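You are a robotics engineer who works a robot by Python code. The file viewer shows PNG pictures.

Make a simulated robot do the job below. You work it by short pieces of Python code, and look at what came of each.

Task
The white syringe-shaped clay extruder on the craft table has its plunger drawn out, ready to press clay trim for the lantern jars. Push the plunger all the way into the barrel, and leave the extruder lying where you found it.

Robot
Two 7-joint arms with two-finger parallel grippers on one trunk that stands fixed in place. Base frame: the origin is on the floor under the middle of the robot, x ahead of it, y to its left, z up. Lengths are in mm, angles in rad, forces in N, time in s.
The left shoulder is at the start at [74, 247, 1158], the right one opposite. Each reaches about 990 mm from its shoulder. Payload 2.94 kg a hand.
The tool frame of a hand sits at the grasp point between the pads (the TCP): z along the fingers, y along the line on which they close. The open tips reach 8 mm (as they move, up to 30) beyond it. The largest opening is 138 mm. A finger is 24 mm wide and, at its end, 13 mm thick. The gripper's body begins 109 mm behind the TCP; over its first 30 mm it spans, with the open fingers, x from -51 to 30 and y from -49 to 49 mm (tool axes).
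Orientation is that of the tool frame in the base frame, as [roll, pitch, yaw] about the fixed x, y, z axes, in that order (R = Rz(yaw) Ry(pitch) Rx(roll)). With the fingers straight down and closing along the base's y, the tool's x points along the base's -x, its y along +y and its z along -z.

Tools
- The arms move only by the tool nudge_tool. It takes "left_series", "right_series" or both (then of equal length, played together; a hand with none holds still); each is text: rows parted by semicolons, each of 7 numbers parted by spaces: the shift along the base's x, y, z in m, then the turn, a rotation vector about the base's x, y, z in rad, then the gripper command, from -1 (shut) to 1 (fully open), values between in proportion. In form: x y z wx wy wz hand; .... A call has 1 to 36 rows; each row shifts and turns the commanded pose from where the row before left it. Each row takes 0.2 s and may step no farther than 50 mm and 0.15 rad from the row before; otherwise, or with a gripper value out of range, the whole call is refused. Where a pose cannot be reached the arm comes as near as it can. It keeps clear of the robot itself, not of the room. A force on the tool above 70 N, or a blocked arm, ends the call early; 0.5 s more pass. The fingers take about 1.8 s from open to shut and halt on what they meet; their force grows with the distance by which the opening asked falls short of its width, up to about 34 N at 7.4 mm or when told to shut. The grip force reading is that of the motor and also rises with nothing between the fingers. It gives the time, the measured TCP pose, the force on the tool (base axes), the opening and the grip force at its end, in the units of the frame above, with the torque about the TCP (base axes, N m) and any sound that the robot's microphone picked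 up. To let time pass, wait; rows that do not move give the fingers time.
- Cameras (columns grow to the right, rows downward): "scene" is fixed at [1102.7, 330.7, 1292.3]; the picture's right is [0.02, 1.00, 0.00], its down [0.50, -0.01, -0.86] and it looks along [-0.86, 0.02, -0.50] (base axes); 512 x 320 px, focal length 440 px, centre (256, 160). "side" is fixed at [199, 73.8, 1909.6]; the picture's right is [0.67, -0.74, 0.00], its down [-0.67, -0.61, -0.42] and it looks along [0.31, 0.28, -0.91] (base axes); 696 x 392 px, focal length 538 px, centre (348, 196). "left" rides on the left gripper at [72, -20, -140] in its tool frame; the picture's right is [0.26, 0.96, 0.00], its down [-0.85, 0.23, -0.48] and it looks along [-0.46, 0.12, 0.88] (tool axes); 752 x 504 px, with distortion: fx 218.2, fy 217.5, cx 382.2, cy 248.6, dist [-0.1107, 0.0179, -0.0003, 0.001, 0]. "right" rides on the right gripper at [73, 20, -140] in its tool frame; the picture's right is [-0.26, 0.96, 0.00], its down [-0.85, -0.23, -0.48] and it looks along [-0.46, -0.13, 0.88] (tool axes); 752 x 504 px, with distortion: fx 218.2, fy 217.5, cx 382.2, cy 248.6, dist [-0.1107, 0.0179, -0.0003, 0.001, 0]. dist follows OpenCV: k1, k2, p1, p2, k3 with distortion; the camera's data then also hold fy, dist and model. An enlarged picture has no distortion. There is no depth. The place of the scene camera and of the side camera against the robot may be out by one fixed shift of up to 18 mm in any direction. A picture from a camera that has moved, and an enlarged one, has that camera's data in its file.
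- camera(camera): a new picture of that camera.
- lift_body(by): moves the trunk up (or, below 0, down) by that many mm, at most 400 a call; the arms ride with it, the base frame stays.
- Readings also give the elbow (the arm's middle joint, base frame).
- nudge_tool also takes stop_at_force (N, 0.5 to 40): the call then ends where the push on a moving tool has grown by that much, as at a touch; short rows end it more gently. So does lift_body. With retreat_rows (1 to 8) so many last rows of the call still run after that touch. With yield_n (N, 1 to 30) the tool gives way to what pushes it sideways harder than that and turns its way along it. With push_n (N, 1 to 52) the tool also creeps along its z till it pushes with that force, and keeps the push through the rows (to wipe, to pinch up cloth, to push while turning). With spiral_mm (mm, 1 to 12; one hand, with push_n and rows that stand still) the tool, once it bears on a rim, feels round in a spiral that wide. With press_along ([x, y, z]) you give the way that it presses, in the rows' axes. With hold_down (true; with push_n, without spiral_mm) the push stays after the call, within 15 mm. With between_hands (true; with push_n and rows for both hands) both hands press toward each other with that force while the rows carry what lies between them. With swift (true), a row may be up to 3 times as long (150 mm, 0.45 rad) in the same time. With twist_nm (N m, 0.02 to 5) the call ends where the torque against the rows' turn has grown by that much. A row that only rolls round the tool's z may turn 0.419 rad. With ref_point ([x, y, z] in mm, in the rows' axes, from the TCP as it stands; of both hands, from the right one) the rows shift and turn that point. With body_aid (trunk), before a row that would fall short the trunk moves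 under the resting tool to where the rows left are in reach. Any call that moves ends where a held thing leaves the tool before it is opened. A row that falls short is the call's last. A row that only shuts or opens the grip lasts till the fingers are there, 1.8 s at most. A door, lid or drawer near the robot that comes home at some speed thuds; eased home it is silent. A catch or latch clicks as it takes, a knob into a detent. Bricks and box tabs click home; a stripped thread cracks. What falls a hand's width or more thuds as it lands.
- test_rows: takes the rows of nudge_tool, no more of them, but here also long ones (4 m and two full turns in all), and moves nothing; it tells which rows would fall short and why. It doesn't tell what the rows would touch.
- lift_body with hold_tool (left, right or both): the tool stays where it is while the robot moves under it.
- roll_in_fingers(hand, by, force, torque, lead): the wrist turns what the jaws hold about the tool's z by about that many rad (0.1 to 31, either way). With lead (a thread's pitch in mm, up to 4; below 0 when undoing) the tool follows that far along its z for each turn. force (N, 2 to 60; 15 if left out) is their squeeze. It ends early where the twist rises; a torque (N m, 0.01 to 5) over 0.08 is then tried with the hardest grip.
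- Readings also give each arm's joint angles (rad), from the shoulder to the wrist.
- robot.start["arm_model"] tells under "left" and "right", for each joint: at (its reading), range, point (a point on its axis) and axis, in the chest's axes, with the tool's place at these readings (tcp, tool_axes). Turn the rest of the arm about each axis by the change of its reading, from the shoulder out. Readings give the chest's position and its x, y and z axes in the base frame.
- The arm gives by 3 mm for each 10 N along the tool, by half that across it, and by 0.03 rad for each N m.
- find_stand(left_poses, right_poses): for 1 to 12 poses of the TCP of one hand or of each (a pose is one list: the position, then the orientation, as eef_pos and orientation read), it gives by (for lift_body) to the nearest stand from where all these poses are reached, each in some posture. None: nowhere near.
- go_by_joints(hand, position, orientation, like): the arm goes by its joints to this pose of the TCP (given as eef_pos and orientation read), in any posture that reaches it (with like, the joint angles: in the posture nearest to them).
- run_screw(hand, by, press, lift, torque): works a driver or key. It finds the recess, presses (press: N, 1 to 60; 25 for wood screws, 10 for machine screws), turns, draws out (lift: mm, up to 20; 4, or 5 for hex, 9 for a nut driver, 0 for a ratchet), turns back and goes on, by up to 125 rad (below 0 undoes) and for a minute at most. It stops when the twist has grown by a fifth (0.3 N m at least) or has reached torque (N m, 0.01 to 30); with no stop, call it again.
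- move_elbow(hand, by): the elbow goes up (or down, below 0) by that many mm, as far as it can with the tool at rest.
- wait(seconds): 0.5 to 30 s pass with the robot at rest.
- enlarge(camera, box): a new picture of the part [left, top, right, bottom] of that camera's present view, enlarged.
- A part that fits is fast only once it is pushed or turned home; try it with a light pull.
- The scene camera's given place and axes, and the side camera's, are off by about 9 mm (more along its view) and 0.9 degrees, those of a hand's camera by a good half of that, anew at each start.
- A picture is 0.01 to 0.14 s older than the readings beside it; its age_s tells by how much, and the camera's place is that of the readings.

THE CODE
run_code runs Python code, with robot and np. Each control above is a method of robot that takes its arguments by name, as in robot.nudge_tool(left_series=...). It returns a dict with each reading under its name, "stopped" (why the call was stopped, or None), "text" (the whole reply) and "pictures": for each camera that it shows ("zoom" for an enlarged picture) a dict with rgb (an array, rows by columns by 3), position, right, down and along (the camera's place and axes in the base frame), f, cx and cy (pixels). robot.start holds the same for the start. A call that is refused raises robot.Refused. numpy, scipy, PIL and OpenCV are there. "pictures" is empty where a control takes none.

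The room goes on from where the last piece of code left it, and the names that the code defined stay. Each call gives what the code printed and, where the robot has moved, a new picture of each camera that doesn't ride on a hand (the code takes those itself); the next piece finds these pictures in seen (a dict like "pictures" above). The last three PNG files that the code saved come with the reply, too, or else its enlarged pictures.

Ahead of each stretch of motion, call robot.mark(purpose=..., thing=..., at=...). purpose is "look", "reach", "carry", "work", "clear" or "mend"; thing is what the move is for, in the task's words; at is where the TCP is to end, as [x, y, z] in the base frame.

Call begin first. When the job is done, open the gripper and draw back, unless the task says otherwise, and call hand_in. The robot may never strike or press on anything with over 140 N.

Request:
begin()

```text
The code runs in /workdir/runs/start0.
t: 0.0
left_eef_pos: [402.3, 573.2, 971.2]
left_orientation: [-3.141, -0.001, 3.141]
left_force: [0.3, -0.1, 0.5]
left_torque: [0.03, -0.01, -0.02]
left_grip_width: 137.8
left_finger_force: 0.0
left_joint angles: [0.876, 2.1, -0.927, 2.107, 1.932, -1.271, 0.314]
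left_elbow: [54.0, 584.2, 1322.1]
right_eef_pos: [503.6, 83.1, 1034.2]
right_orientation: [-3.141, 0.0, -3.139]
right_force: [0.5, 0.3, 0.1]
right_torque: [-0.02, -0.03, 0.0]
right_grip_width: 137.8
right_finger_force: 0.0
right_joint angles: [1.836, 0.518, -1.253, 1.428, -1.367, 1.653, -1.836]
right_elbow: [447.8, -260.9, 1255.5]
trunk travel left (down, up): [-325.0, 409.0]
chest position: [36.7, 0.9, 1153.7]
chest axes: [[0.9947, 0.0003, -0.1027], [-0.0004, 1.0, -0.0005], [0.1027, 0.0006, 0.9947]]
at 0 s; pictures: scene, side
```

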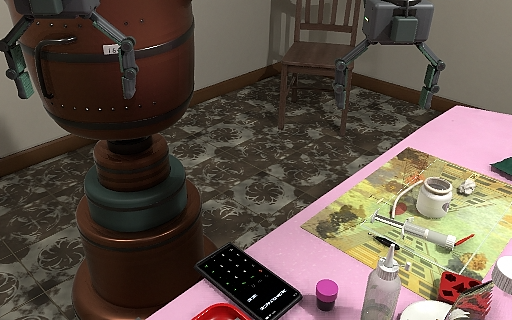

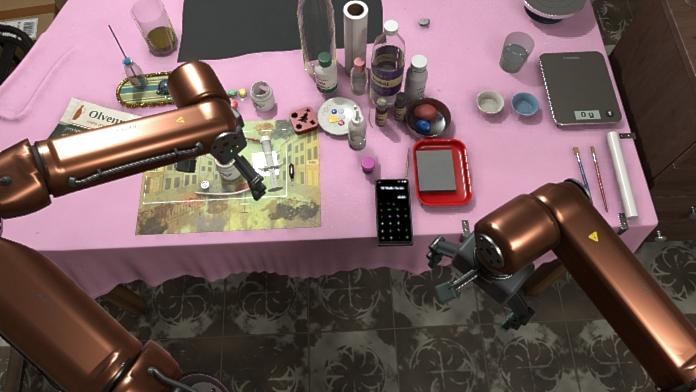

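```python
from PIL import Image
import json
print(robot.start.keys())
for k,v in robot.start['pictures'].items():
    print(k,{a:b for a,b in v.items() if a!='rgb'})
z1=robot.enlarge(camera='scene',box=[340,150,500,300])
z2=robot.enlarge(camera='side',box=[200,100,320,220])
l=robot.camera(camera='left')
print(l['text'])
Image.fromarray(z1['pictures']['zoom']['rgb']).save('z1.png')
Image.fromarray(z2['pictures']['zoom']['rgb']).save('z2.png')
Image.fromarray(l['pictures']['left']['rgb']).save('l.png')
print({a:b for a,b in l['pictures']['left'].items() if a!='rgb'})
print({a:b for a,b in z1['pictures']['zoom'].items() if a!='rgb'})
print({a:b for a,b in z2['pictures']['zoom'].items() if a!='rgb'})
print(robot.start['arm_model'])
```

```text
dict_keys(['stopped', 'text', 't', 'left_eef_pos', 'left_orientation', 'left_force', 'left_torque', 'left_grip_width', 'left_finger_force', 'left_joint angles', 'left_elbow', 'right_eef_pos', 'right_orientation', 'right_force', 'right_torque', 'right_grip_width', 'right_finger_force', 'right_joint angles', 'right_elbow', 'trunk travel left (down, up)', 'chest position', 'chest axes', 'pictures', 'arm_model'])
scene {'position': array([1102.7,  330.7, 1292.3]), 'right': array([0.0191, 0.9998, 0.    ]), 'down': array([ 0.5017, -0.0096, -0.865 ]), 'along': array([-0.8648,  0.0166, -0.5018]), 'f': 439.6, 'cx': 256.0, 'cy': 160.0, 'age_s': 0.014}
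right {'position': array([ 431.4,  102. , 1173.5]), 'right': array([ 2.605e-01,  9.654e-01, -1.000e-04]), 'down': array([ 0.8489, -0.229 ,  0.4765]), 'along': array([ 0.46  , -0.1242, -0.8792]), 'f': 218.2, 'cx': 382.2, 'cy': 248.6, 'fy': 217.5, 'dist': array([-0.1107,  0.0179, -0.0003,  0.001 ,  0.    ]), 'model': 'radial', 'age_s': 0.041}
left {'position': array([ 331.2,  553.2, 1110.8]), 'right': array([-2.620e-01,  9.651e-01, -1.000e-04]), 'down': array([0.8485, 0.2305, 0.4763]), 'along': array([ 0.4596,  0.1247, -0.8793]), 'f': 218.2, 'cx': 382.2, 'cy': 248.6, 'fy': 217.5, 'dist': array([-0.1107,  0.0179, -0.0003,  0.001 ,  0.    ]), 'model': 'radial', 'age_s': 0.015}
side {'position': array([ 199. ,   73.8, 1909.6]), 'right': array([ 0.6718, -0.7408,  0.    ]), 'down': array([-0.6737, -0.611 , -0.4157]), 'along': array([ 0.3079,  0.2792, -0.9095]), 'f': 538.5, 'cx': 348.0, 'cy': 196.0, 'age_s': 0.015}
taken
{'position': array([ 331.2,  553.2, 1110.8]), 'right': array([-2.620e-01,  9.651e-01, -1.000e-04]), 'down': array([0.8485, 0.2305, 0.4763]), 'along': array([ 0.4596,  0.1247, -0.8793]), 'f': 218.2, 'cx': 382.2, 'cy': 248.6, 'fy': 217.5, 'dist': array([-0.1107,  0.0179, -0.0003,  0.001 ,  0.    ]), 'model': 'radial', 'age_s': 0.015}
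{'position': array([1102.7,  330.7, 1292.3]), 'right': array([0.0191, 0.9998, 0.    ]), 'down': array([ 0.5017, -0.0096, -0.865 ]), 'along': array([-0.8648,  0.0166, -0.5018]), 'f': 937.8, 'cx': -34.1, 'cy': 21.3, 'age_s': 0.014}
{'position': array([ 199. ,   73.8, 1909.6]), 'right': array([ 0.6718, -0.7408,  0.    ]), 'down': array([-0.6737, -0.611 , -0.4157]), 'along': array([ 0.3079,  0.2792, -0.9095]), 'f': 1759.1, 'cx': 635.5, 'cy': 313.6, 'age_s': 0.015}
{'left': {'at': [0.8765, 2.09981, -0.9266, 2.10679, 1.93243, -1.27008, 0.31381], 'range': [[-1.15192, 2.96706], [-0.40143, 2.56563], [-2.56563, 2.56563], [0.03491, 2.51327], [-2.86234, 2.86234], [-2.00713, 2.00713], [-3.00197, 3.00197]], 'point': [[19.6, 174.3, 0.1], [36.3, 245.9, 7.7], [16.7, 345.6, 55.7], [2.1, 584.0, 168.2], [116.5, 578.5, 157.8], [356.1, 571.6, 112.6], [361.8, 571.6, 57.9]], 'axis': [[0.0002, -0.9552, -0.296], [0.6396, -0.2275, 0.7343], [0.1747, -0.8872, -0.427], [-0.0618, 0.423, -0.904], [-0.9341, 0.2946, 0.2017], [-0.307, -0.9511, -0.0326], [-0.1026, -0.001, 0.9947]], 'slides': [False, False, False, False, False, False, False], 'tcp': [382.5, 571.8, -143.1], 'tool_axes': [[-0.9947, 0.0, -0.1026], [-0.0001, 1.0, 0.001], [0.1026, 0.001, -0.9947]]}, 'right': {'at': [1.83609, 0.51906, -1.25332, 1.4282, -1.36712, 1.65352, -1.83556], 'range': [[-1.15192, 2.96706], [-0.40143, 2.56563], [-2.56563, 2.56563], [0.03491, 2.51327], [-2.86234, 2.86234], [-2.00713, 2.00713], [-3.00197, 3.00197]], 'point': [[19.6, -175.5, 0.0], [40.7, -241.3, 26.3], [146.4, -256.2, 61.0], [397.0, -259.4, 144.1], [453.7, -161.6, 165.5], [449.5, 81.5, 184.8], [455.1, 81.6, 130.1]], 'axis': [[-0.0001, -0.9555, 0.295], [0.2625, -0.2847, -0.922], [0.9419, -0.1321, 0.309], [-0.3149, -0.026, 0.9488], [0.2501, 0.962, 0.1093], [-0.9604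, 0.2608, -0.0983], [0.102, 0.0007, -0.9948]], 'slides': [False, False, False, False, False, False, False], 'tcp': [475.8, 81.7, -70.9], 'tool_axes': [[-0.9948, -0.001, -0.102], [-0.0011, 1.0, 0.0006], [0.102, 0.0007, -0.9948]]}}
at 0 s; pictures: z1.png, z2.png, l.png
```

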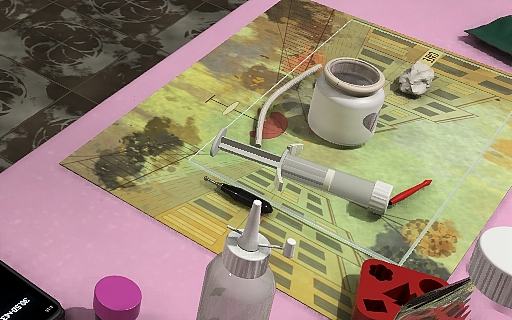

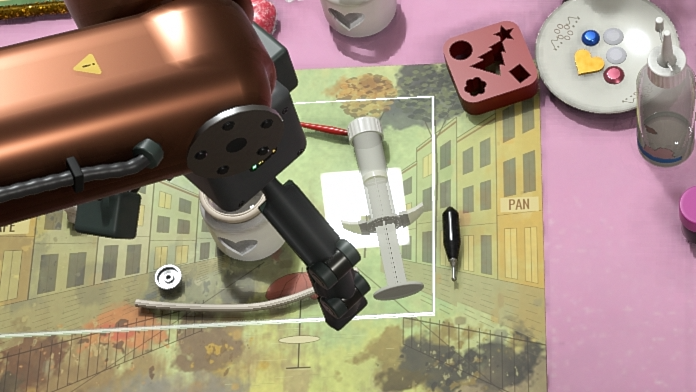

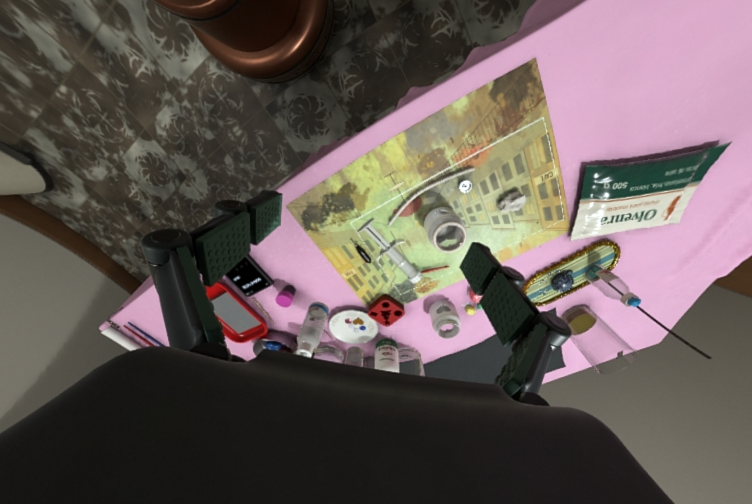

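```python
zs=robot.enlarge(camera='scene',box=[365,190,485,265])['pictures']['zoom']
zd=robot.enlarge(camera='side',box=[215,125,335,205])['pictures']['zoom']
zl=robot.enlarge(camera='left',box=[330,190,480,305])['pictures']['zoom']
for n,z in (('zs',zs),('zd',zd),('zl',zl)):
    im=Image.fromarray(z['rgb']); print(im.size,{a:b for a,b in z.items() if a!='rgb'})
    im.resize((im.width*2,im.height*2),Image.LANCZOS).save(n+'.png')
```

```text
(512, 320) {'position': array([1102.7,  330.7, 1292.3]), 'right': array([0.0191, 0.9998, 0.    ]), 'down': array([ 0.5017, -0.0096, -0.865 ]), 'along': array([-0.8648,  0.0166, -0.5018]), 'f': 1875.6, 'cx': -465.1, 'cy': -128.0, 'age_s': 0.014}
(696, 392) {'position': array([ 199. ,   73.8, 1909.6]), 'right': array([ 0.6718, -0.7408,  0.    ]), 'down': array([-0.6737, -0.611 , -0.4157]), 'along': array([ 0.3079,  0.2792, -0.9095]), 'f': 2638.7, 'cx': 705.7, 'cy': 347.9, 'age_s': 0.015}
(752, 503) {'position': array([ 331.2,  553.2, 1110.8]), 'right': array([-2.620e-01,  9.651e-01, -1.000e-04]), 'down': array([0.8485, 0.2305, 0.4763]), 'along': array([ 0.4596,  0.1247, -0.8793]), 'f': 924.9, 'cx': 274.7, 'cy': 256.3, 'age_s': 0.015}
at 0 s; pictures: zs.png, zd.png, zl.png
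```

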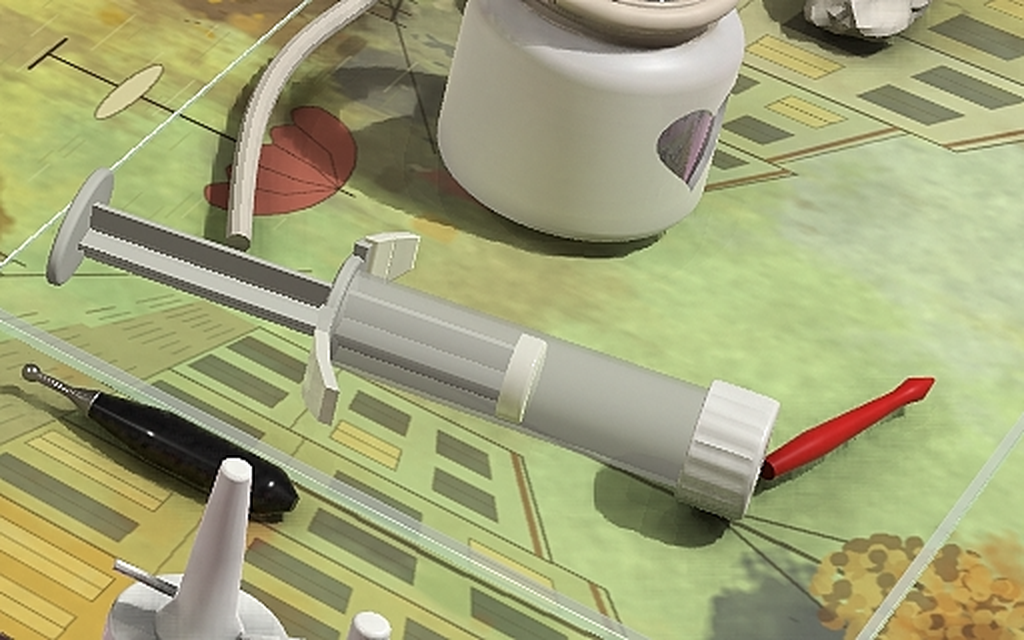

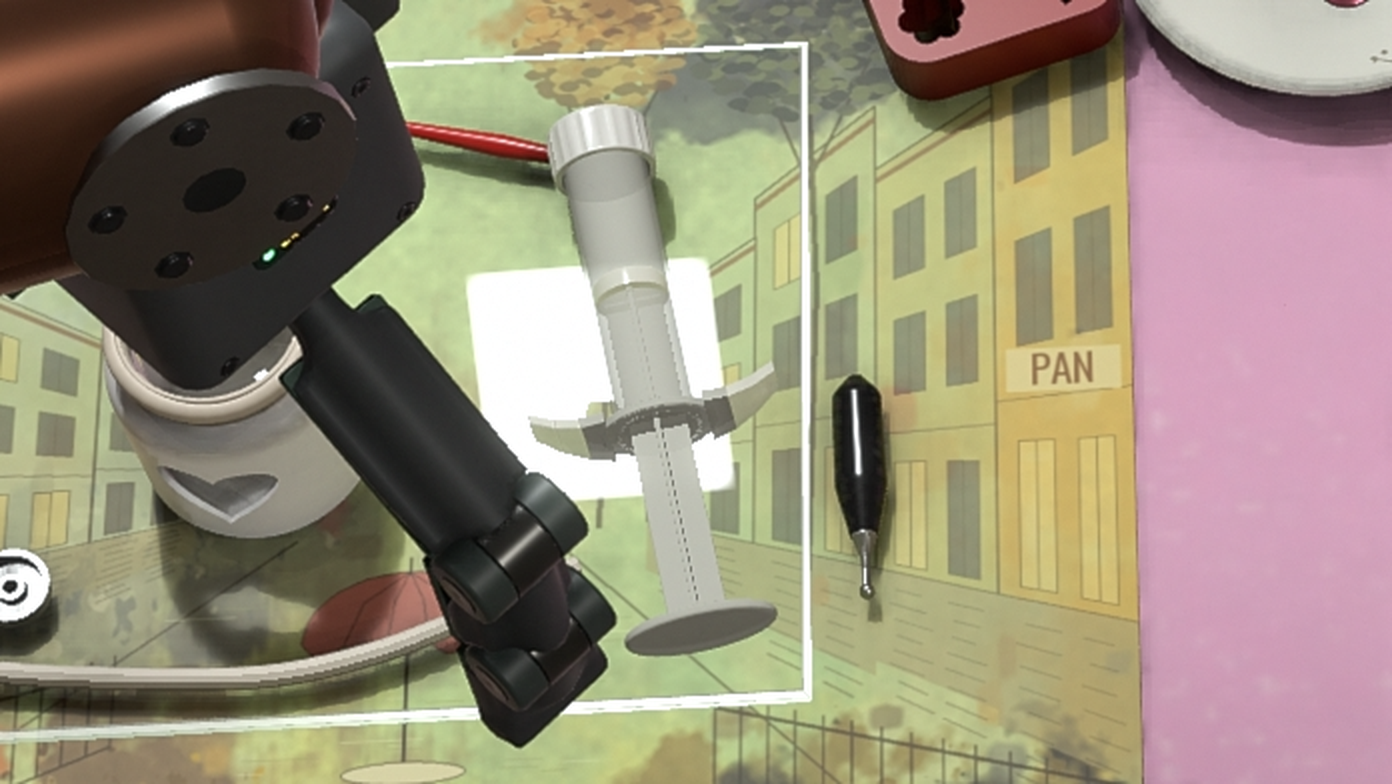

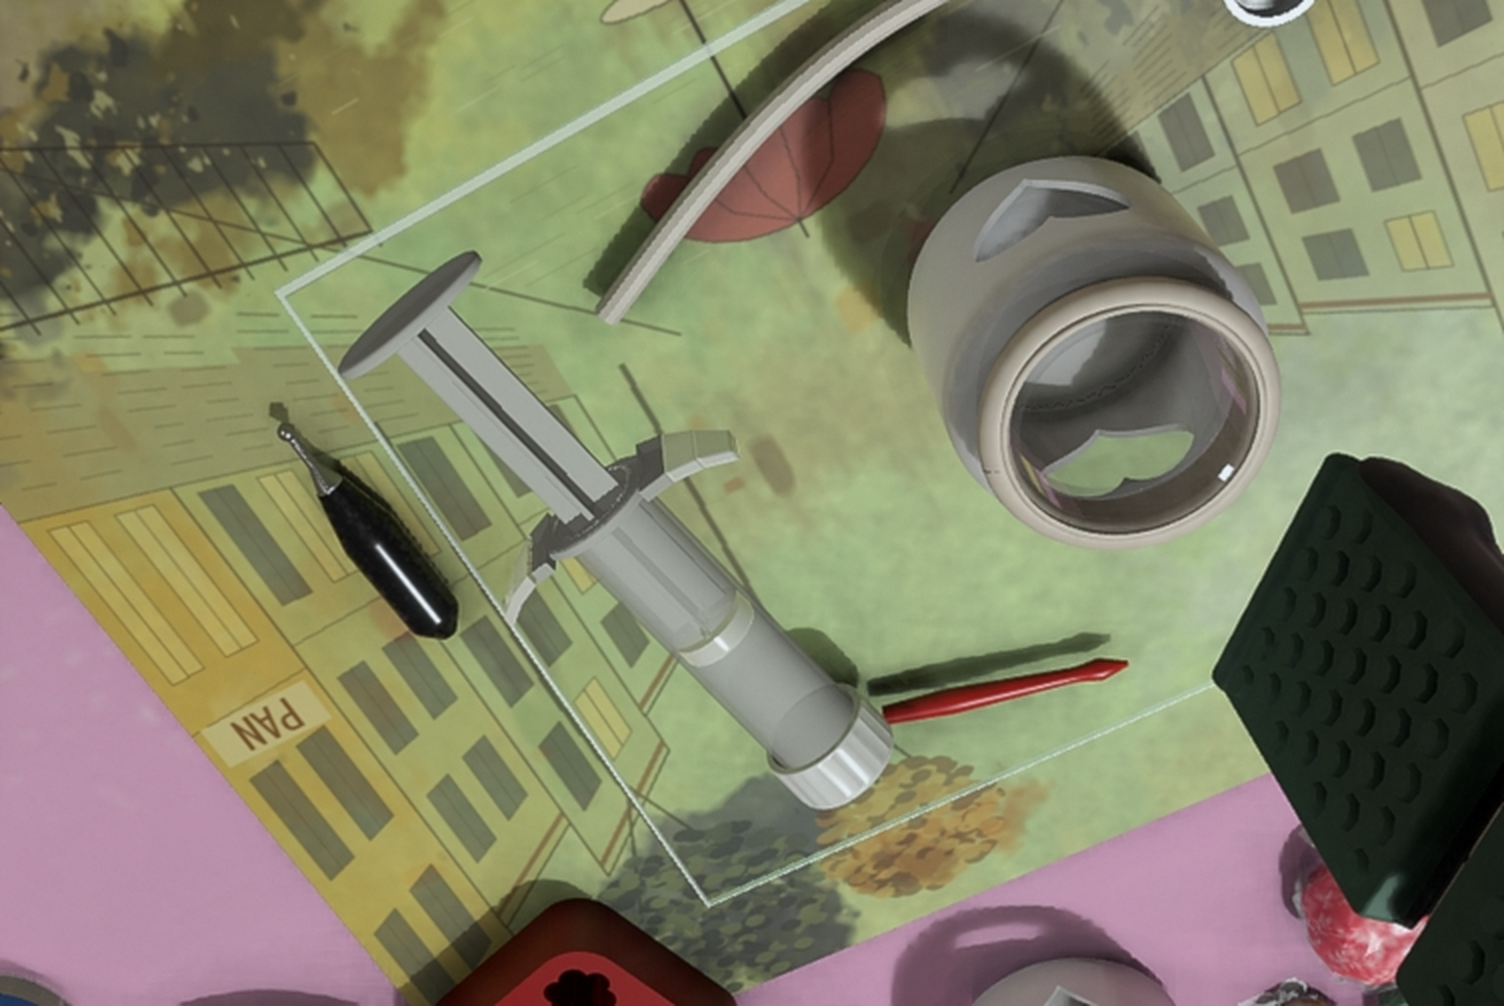

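```python
from scipy.optimize import least_squares
from scipy.spatial.transform import Rotation as Rot
def ray(c,u,v,s=2):
    u=u/s;v=v/s
    d=c['along']+c['right']*(u-c['cx'])/c['f']+c['down']*(v-c['cy'])/c['f']
    return np.array(c['position'],float),d/np.linalg.norm(d)
def tri(obs):
    A=np.zeros((3,3));b=np.zeros(3)
    rs=[ray(*o) for o in obs]
    for p,d in rs:
        M=np.eye(3)-np.outer(d,d);A+=M;b+=M@p
    X=np.linalg.solve(A,b)
    return X,[round(float(np.linalg.norm(np.cross(X-p,d))),1) for p,d in rs]
def proj(c,X,s=2):
    d=np.array(X)-c['position']
    z=d@c['along']
    return np.stack([(d@c['right'])/z*c['f']+c['cx'],(d@c['down'])/z*c['f']+c['cy']],-1)*s
def onz(c,u,v,z,s=2):
    p,d=ray(c,u,v,s);return p+d*(z-p[2])/d[2]
P={'cornerA':dict(l=(279,292),d=(808,696)),
'cornerB':dict(l=(709,905),d=(806,44)),
'penball':dict(l=(286,432),d=(867,591),s=(31,373)),
'penback':dict(l=(443,633),d=(855,378),s=(294,503)),
'redtip':dict(l=(1128,663),s=(935,381)),
'redback':dict(l=(884,715),s=(768,471)),
'clayend':dict(l=(606,318),s=(238,241)),
'pad':dict(l=(410,312),d=(701,627),s=(78,226)),
'wingL':dict(l=(736,445),d=(531,428),s=(418,250)),
'wingR':dict(l=(511,618),d=(773,378),s=(328,405)),
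'piston':dict(l=(714,628),d=(631,290),s=(520,378)),
'cap':dict(l=(828,745),d=(602,148),s=(728,450)),
}
C=dict(l=zl,d=zd,s=zs)
for k,o in P.items():
    X,e=tri([(C[c],*uv) for c,uv in o.items()])
    print(k,X.round(1),e)
    if len(o)==3:
        for a,b in ('ls','ld','sd'):
            X,e=tri([(C[c],*o[c]) for c in (a,b)]); print('    ',a,b,X.round(1),e)
```

```text
cornerA [490.5 537.5 745.5] [4.4, 4.4]
cornerB [629.7 677.  733.6] [0.7, 0.7]
penball [504.2 539.2 787.3] [8.9, 11.3, 4.9]
     l s [496.5 543.9 786.7] [1.2, 1.2]
     l d [520.4 545.6 748. ] [3.7, 3.7]
     s d [510.7 533.1 796.8] [4.9, 4.9]
penback [542.9 581.4 785.9] [8.6, 11.2, 5.2]
     l s [535.  585.9 784.8] [0.4, 0.4]
     l d [562.9 591.3 743.7] [2.5, 2.5]
     s d [549.4 575.4 795.8] [4.8, 4.8]
redtip [504.  726.9 787.1] [2.0, 2.0]
redback [529.8 682.  786.5] [1.5, 1.5]
clayend [456.3 597.7 789.5] [0.5, 0.5]
pad [468.6 556.6 798.5] [9.0, 11.1, 4.2]
     l s [461.1 561.1 797.7] [1.2, 1.2]
     l d [483.4 565.1 756. ] [4.5, 4.5]
     s d [475.5 550.6 807.1] [4.6, 4.6]
wingL [478.7 623.9 799.4] [8.2, 11.0, 5.0]
     l s [471.7 628.7 798.3] [1.1, 1.1]
     l d [499.9 643.2 739.7] [2.4, 2.4]
     s d [485.5 618.2 807.1] [5.5, 5.5]
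wingR [527.2 591.5 797.7] [8.3, 10.9, 4.8]
     l s [520.  596.2 797.2] [0.4, 0.4]
     l d [547.6 603.3 753.2] [1.0, 1.0]
     s d [533.1 585.2 806.4] [5.0, 5.0]
piston [519.9 632.3 798.4] [8.9, 11.1, 4.5]
     l s [512.2 636.9 796.9] [0.6, 0.6]
     l d [544.1 651.7 743.2] [1.4, 1.4]
     s d [526.9 625.9 807.6] [4.4, 4.4]
cap [542.2 665.2 798. ] [9.1, 11.2, 4.9]
     l s [534.3 669.8 796. ] [1.7, 1.7]
     l d [569.4 688.7 740.8] [0.6, 0.6]
     s d [549.4 658.5 808. ] [4.1, 4.1]
at 0 s; pictures: none, as the robot has not moved
```

```python
def Rrpy(o): return Rot.from_euler('xyz',o).as_matrix()
def rpy(R): return Rot.from_matrix(R).as_euler('xyz')
pad=np.array([461.1,561.1,797.5]);cap=np.array([534.3,669.8,796.5])
a=cap-pad;a[2]=0;a/=np.linalg.norm(a);n=np.array([-a[1],a[0],0]);Z=np.array([0,0,1.])
print(a,np.degrees(np.arctan2(a[1],a[0])))
def Rtool(z,x):
    z=z/np.linalg.norm(z);x=x-z*(x@z);x/=np.linalg.norm(x);return np.stack([x,np.cross(z,x),z],1)
RL=Rtool(-Z,-a)
pl=pad+a*90+Z*20
for th in (20,30,45,60,75,90):
  for cam in (1,-1):
    t=np.radians(th);z=a*np.cos(t)-Z*np.sin(t)
    x=cam*(a*np.sin(t)+Z*np.cos(t))
    R=Rtool(z,x)
    ps=[list(pad+a*s-z*28)+list(rpy(R)) for s in (-20,55)]
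    try:
        r=robot.find_stand(left_poses=[list(pl)+list(rpy(RL))],right_poses=ps)
        print(th,cam,r['text'])
    except Exception as e: print(th,cam,e)
zr=robot.camera(camera='right')['pictures']['right']
Image.fromarray(zr['rgb']).save('r.png')
s=robot.camera(camera='scene')['pictures']['scene']
Image.fromarray(s['rgb']).resize((1536,960),Image.LANCZOS).save('s.png')
s=robot.camera(camera='side')['pictures']['side']
Image.fromarray(s['rgb']).resize((1392,784),Image.LANCZOS).save('d.png')
```

```text
[0.55856824 0.82945857 0.        ] 56.04316040195477
20 1 by: None
20 -1 by: -200.0
30 1 by: None
30 -1 by: -200.0
45 1 by: None
45 -1 by: None
60 1 by: None
60 -1 by: None
75 1 by: None
75 -1 by: None
90 1 by: None
90 -1 by: None
at 0 s; pictures: scene, side, r.png, s.png, d.png
```

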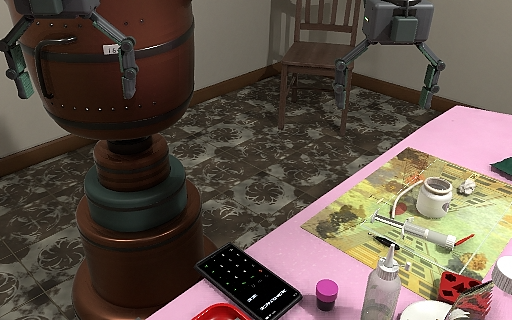

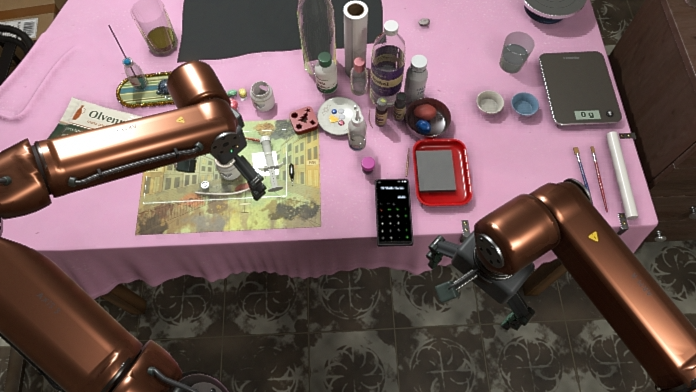

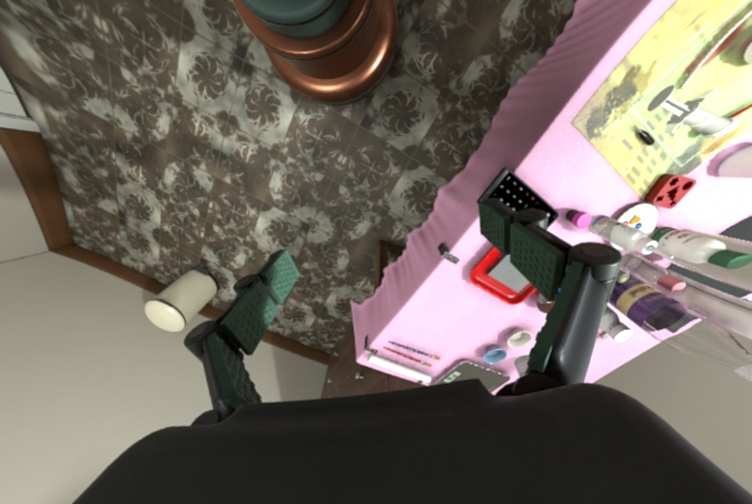

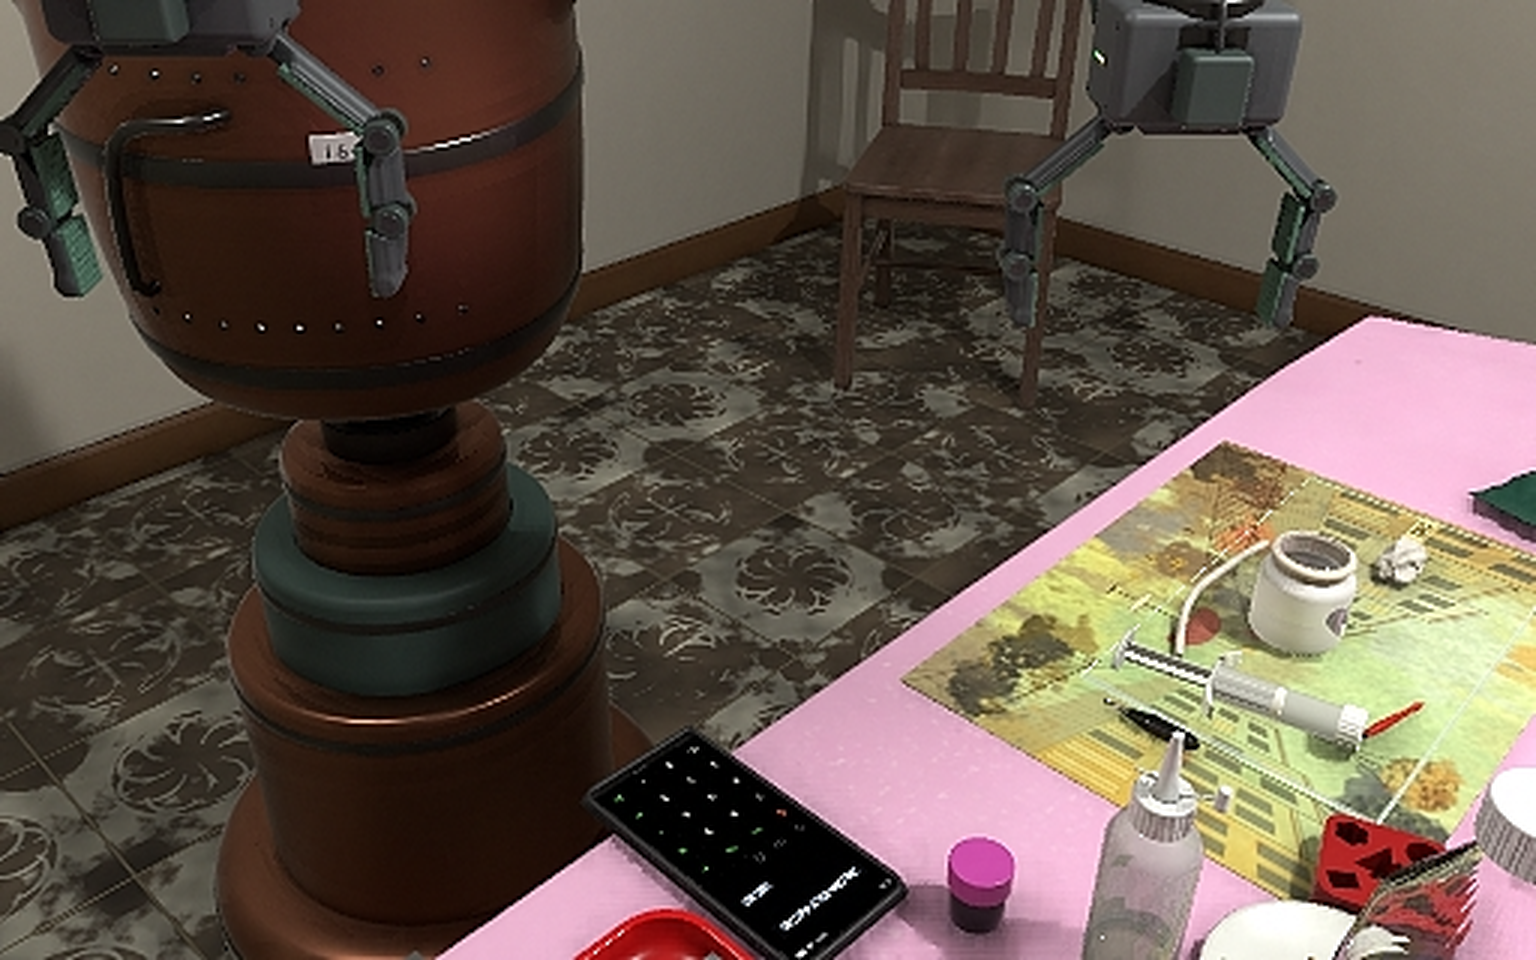

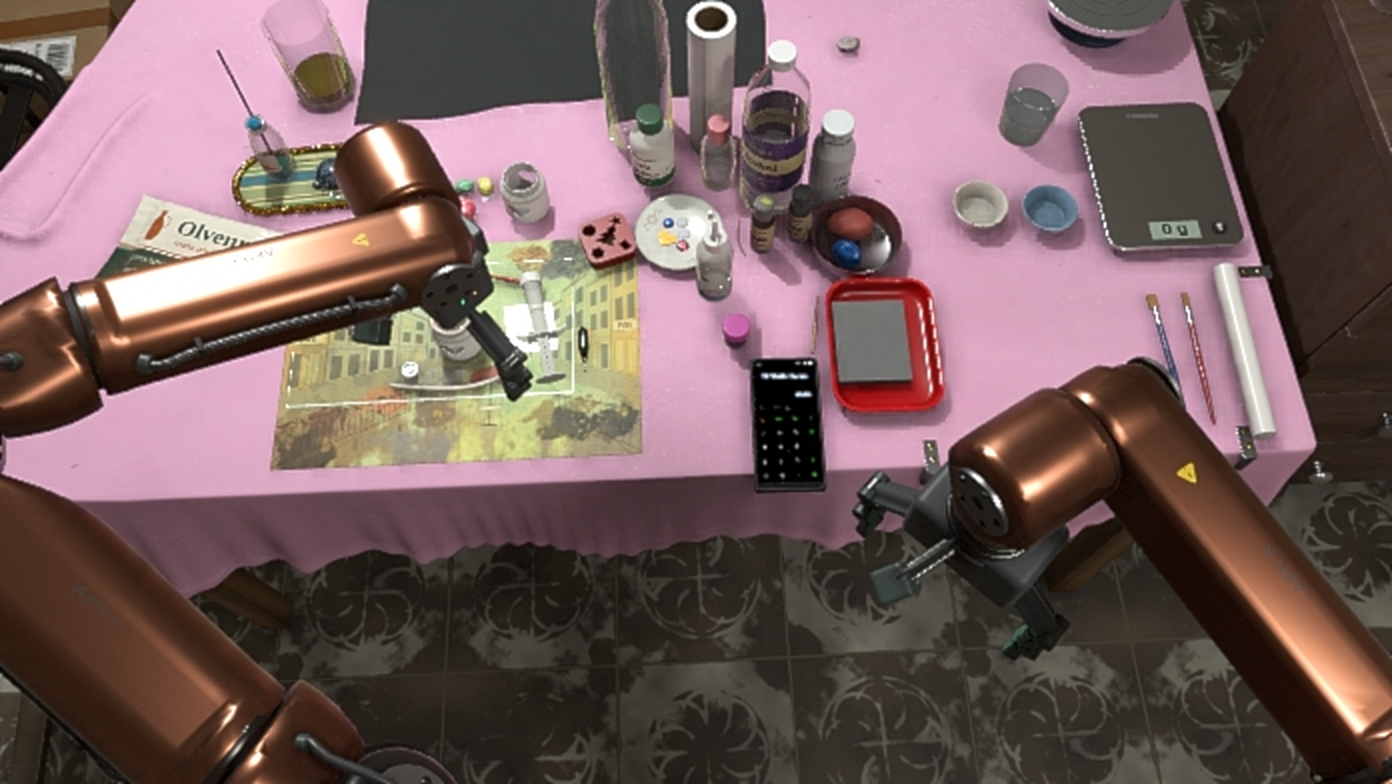

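```python
S0=robot.start['pictures']['scene'];D0=robot.start['pictures']['side'];L0=robot.start['pictures']['left']
def sn(X): 
    d=np.array(X)-pad; return np.round([d@a,d@n,X[2]],1)
X,e=tri([(zl,1130,413,2),(S0,1313,553,3)]);print('jar top',X.round(1),e,sn(X))
for k,o in P.items():
    if 'l' in o and 's' in o:
        X,e=tri([(C[c],*o[c]) for c in 'ls']);print(k,sn(X))
print('plateA',sn(onz(zl,279,292,785)),'plateB',sn(onz(zl,709,905,785)))
for nm,uv in dict(matcorner=(902,683),edge1=(437,958),edge2=(1370,318),pot=(977,925)).items():
    print(nm,onz(S0,*uv,781,3).round(0))
print('glue tip',tri([(S0,1178,735,3),(D0,716,212,2)]))
zf=robot.enlarge(camera='scene',box=[325,40,453,120])['pictures']['zoom']
zg=robot.enlarge(camera='scene',box=[0,20,160,120])['pictures']['zoom']
from PIL import ImageDraw
def show(z,name,pts=(),s=2):
    im=Image.fromarray(z['rgb']);im=im.resize((im.width*s,im.height*s),Image.LANCZOS);d=ImageDraw.Draw(im)
    for p in pts:
        u,v=proj(z,p,s);d.ellipse([u-3,v-3,u+3,v+3],outline='red')
    im.save(name)
def tips(r,h):
    R=Rrpy(r[h+'_orientation']);p=np.array(r[h+'_eef_pos']);w=r[h+'_grip_width']/2
    return [p+R@np.array([x,y*w,8]) for x in(-12,12) for y in(-1,1)]
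show(zf,'a.png',tips(robot.start,'left'));show(zg,'b.png',tips(robot.start,'right'))
zh=robot.enlarge(camera='left',box=[200,130,560,370])['pictures']['zoom']
show(zh,'c.png',tips(robot.start,'left'))
```

```text
jar top [429.2 677.4 845.1] [2.1, 2.1] [ 78.6  91.4 845.1]
penball [  5.5 -39.  786.7]
penback [ 61.9 -47.4 784.8]
redtip [161.5  57.1 787.1]
redback [138.7  10.5 786.5]
clayend [ 27.7  24.4 789.5]
pad [  0.    0.  797.7]
wingL [ 62.   29.  798.3]
wingR [ 62.  -29.2 797.2]
piston [ 91.4  -0.  796.9]
cap [131.   0. 796.]
plateA [-14.7 -19.7 785. ] plateB [154.3 -50.8 785. ]
matcorner [470. 425. 781.]
edge1 [671. 182. 781.]
edge2 [-84. 944. 781.]
pot [657. 441. 781.]
glue tip (array([700.19705012, 500.95932575, 938.08939763]), [1.9, 1.9])
at 0 s; pictures: a.png, b.png, c.png
```

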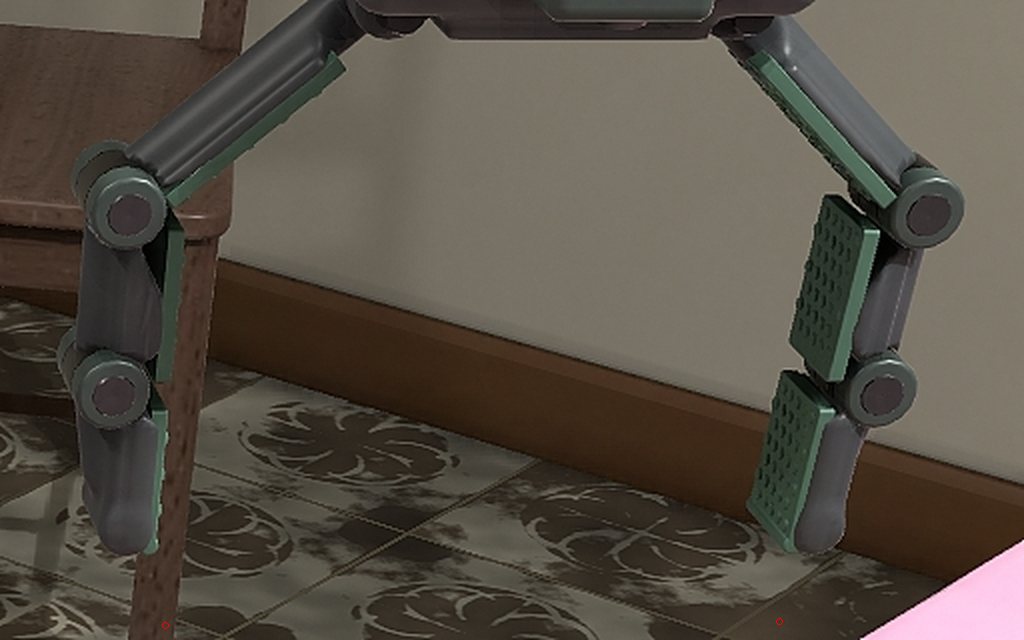

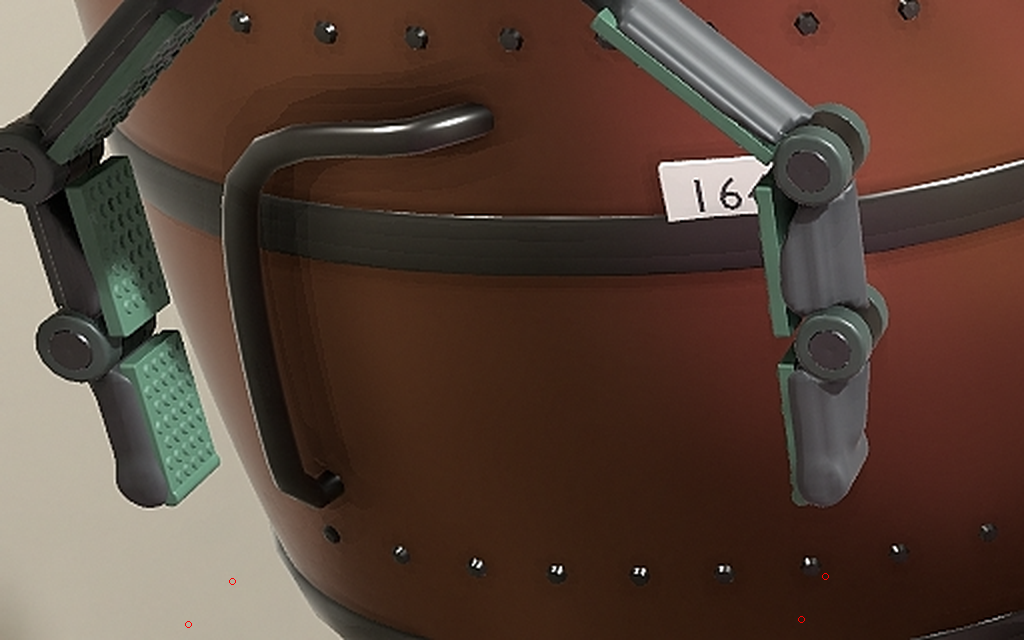

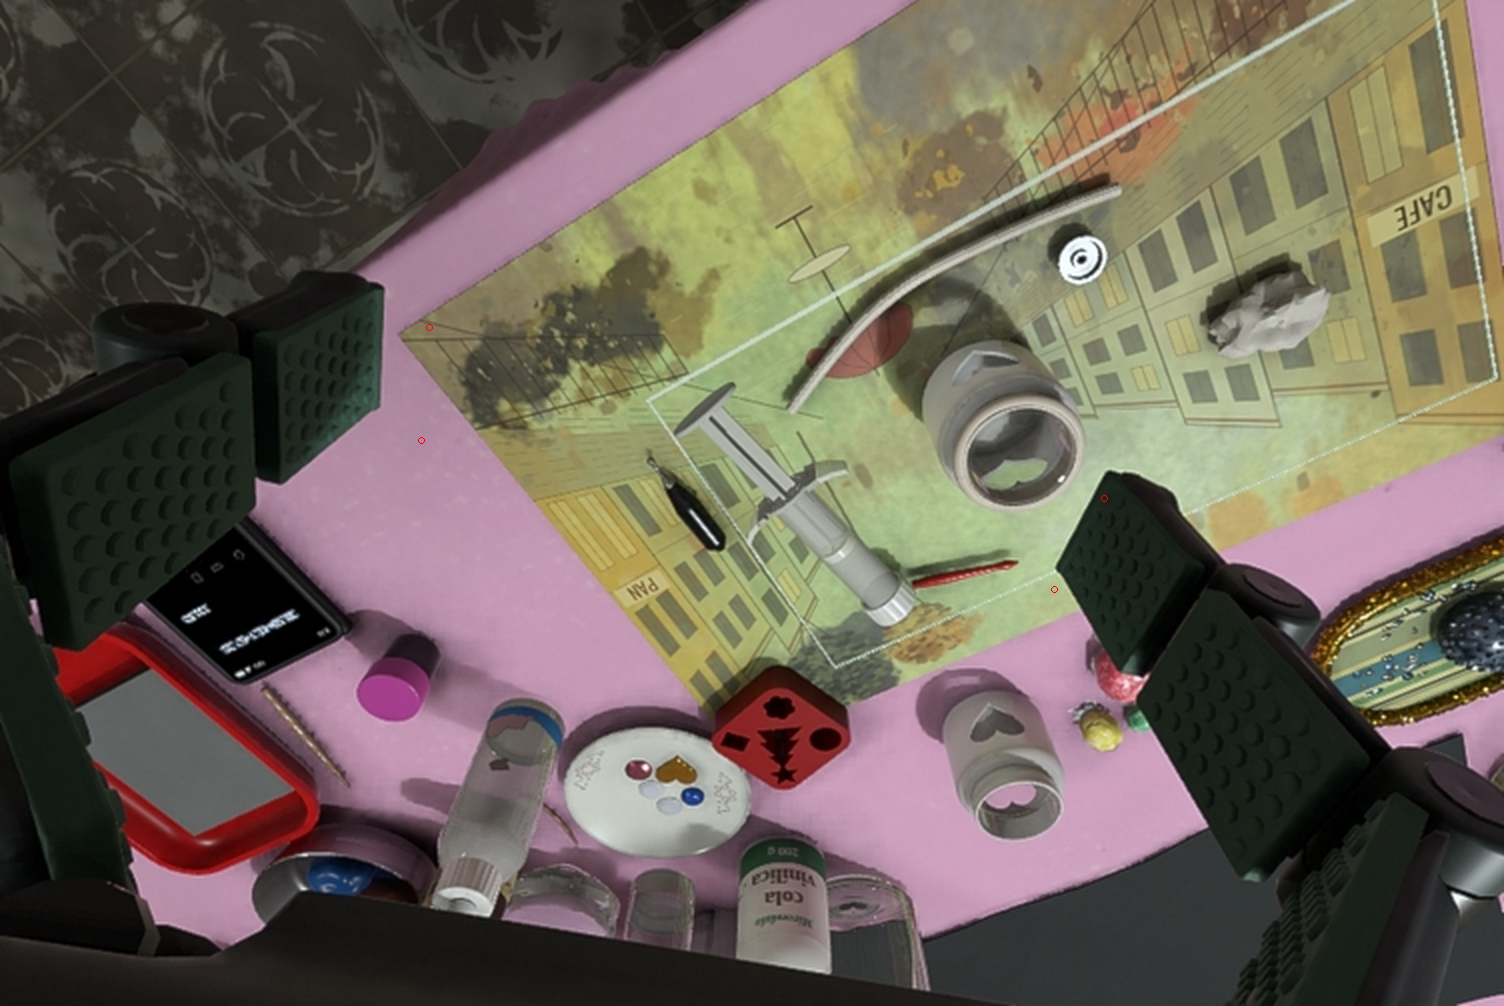

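```python
def toolframe(r,h): return Rrpy(r[h+'_orientation']),np.array(r[h+'_eef_pos'],float)
R0,p0=toolframe(robot.start,'left')
obs=[((383,287),-1),((381,405),-1),((1108,471),1),((1056,568),1)]
for uv,sg in obs:
    p,d=ray(zh,*uv);p=R0.T@(p-p0);d=R0.T@d
    t=(sg*68.9-p[1])/d[1];print('hand',(p+t*d).round(1))
# triangulate with scene
for uvh,uvs in [((381,405),(155,550)),((1056,568),(790,551)),((1108,471),(748,507))]:
    X,e=tri([(zh,*uvh),(zf,*uvs)]);print((R0.T@(X-p0)).round(1),e)
```

```text
hand [ 25.7 -68.9 -14.5]
hand [  4.9 -68.9 -13.1]
hand [16.7 68.9 11.5]
hand [-8.6 68.9 11.7]
[  5.1 -71.9 -12.5] [2.8, 2.8]
[  2.   60.  -11.4] [4.1, 4.1]
[ 24.3  58.7 -12.7] [3.5, 3.5]
at 0 s; pictures: none, as the robot has not moved
```

```python
zs2=robot.enlarge(camera='scene',box=[272,140,512,290])['pictures']['zoom'];show(zs2,'a.png',s=3)
zd2=robot.enlarge(camera='side',box=[120,70,440,250])['pictures']['zoom'];show(zd2,'b.png')
zr2=robot.enlarge(camera='right',box=[470,50,750,250])['pictures']['zoom'];show(zr2,'c.png')
```

```text
at 0 s; pictures: a.png, b.png, c.png
```

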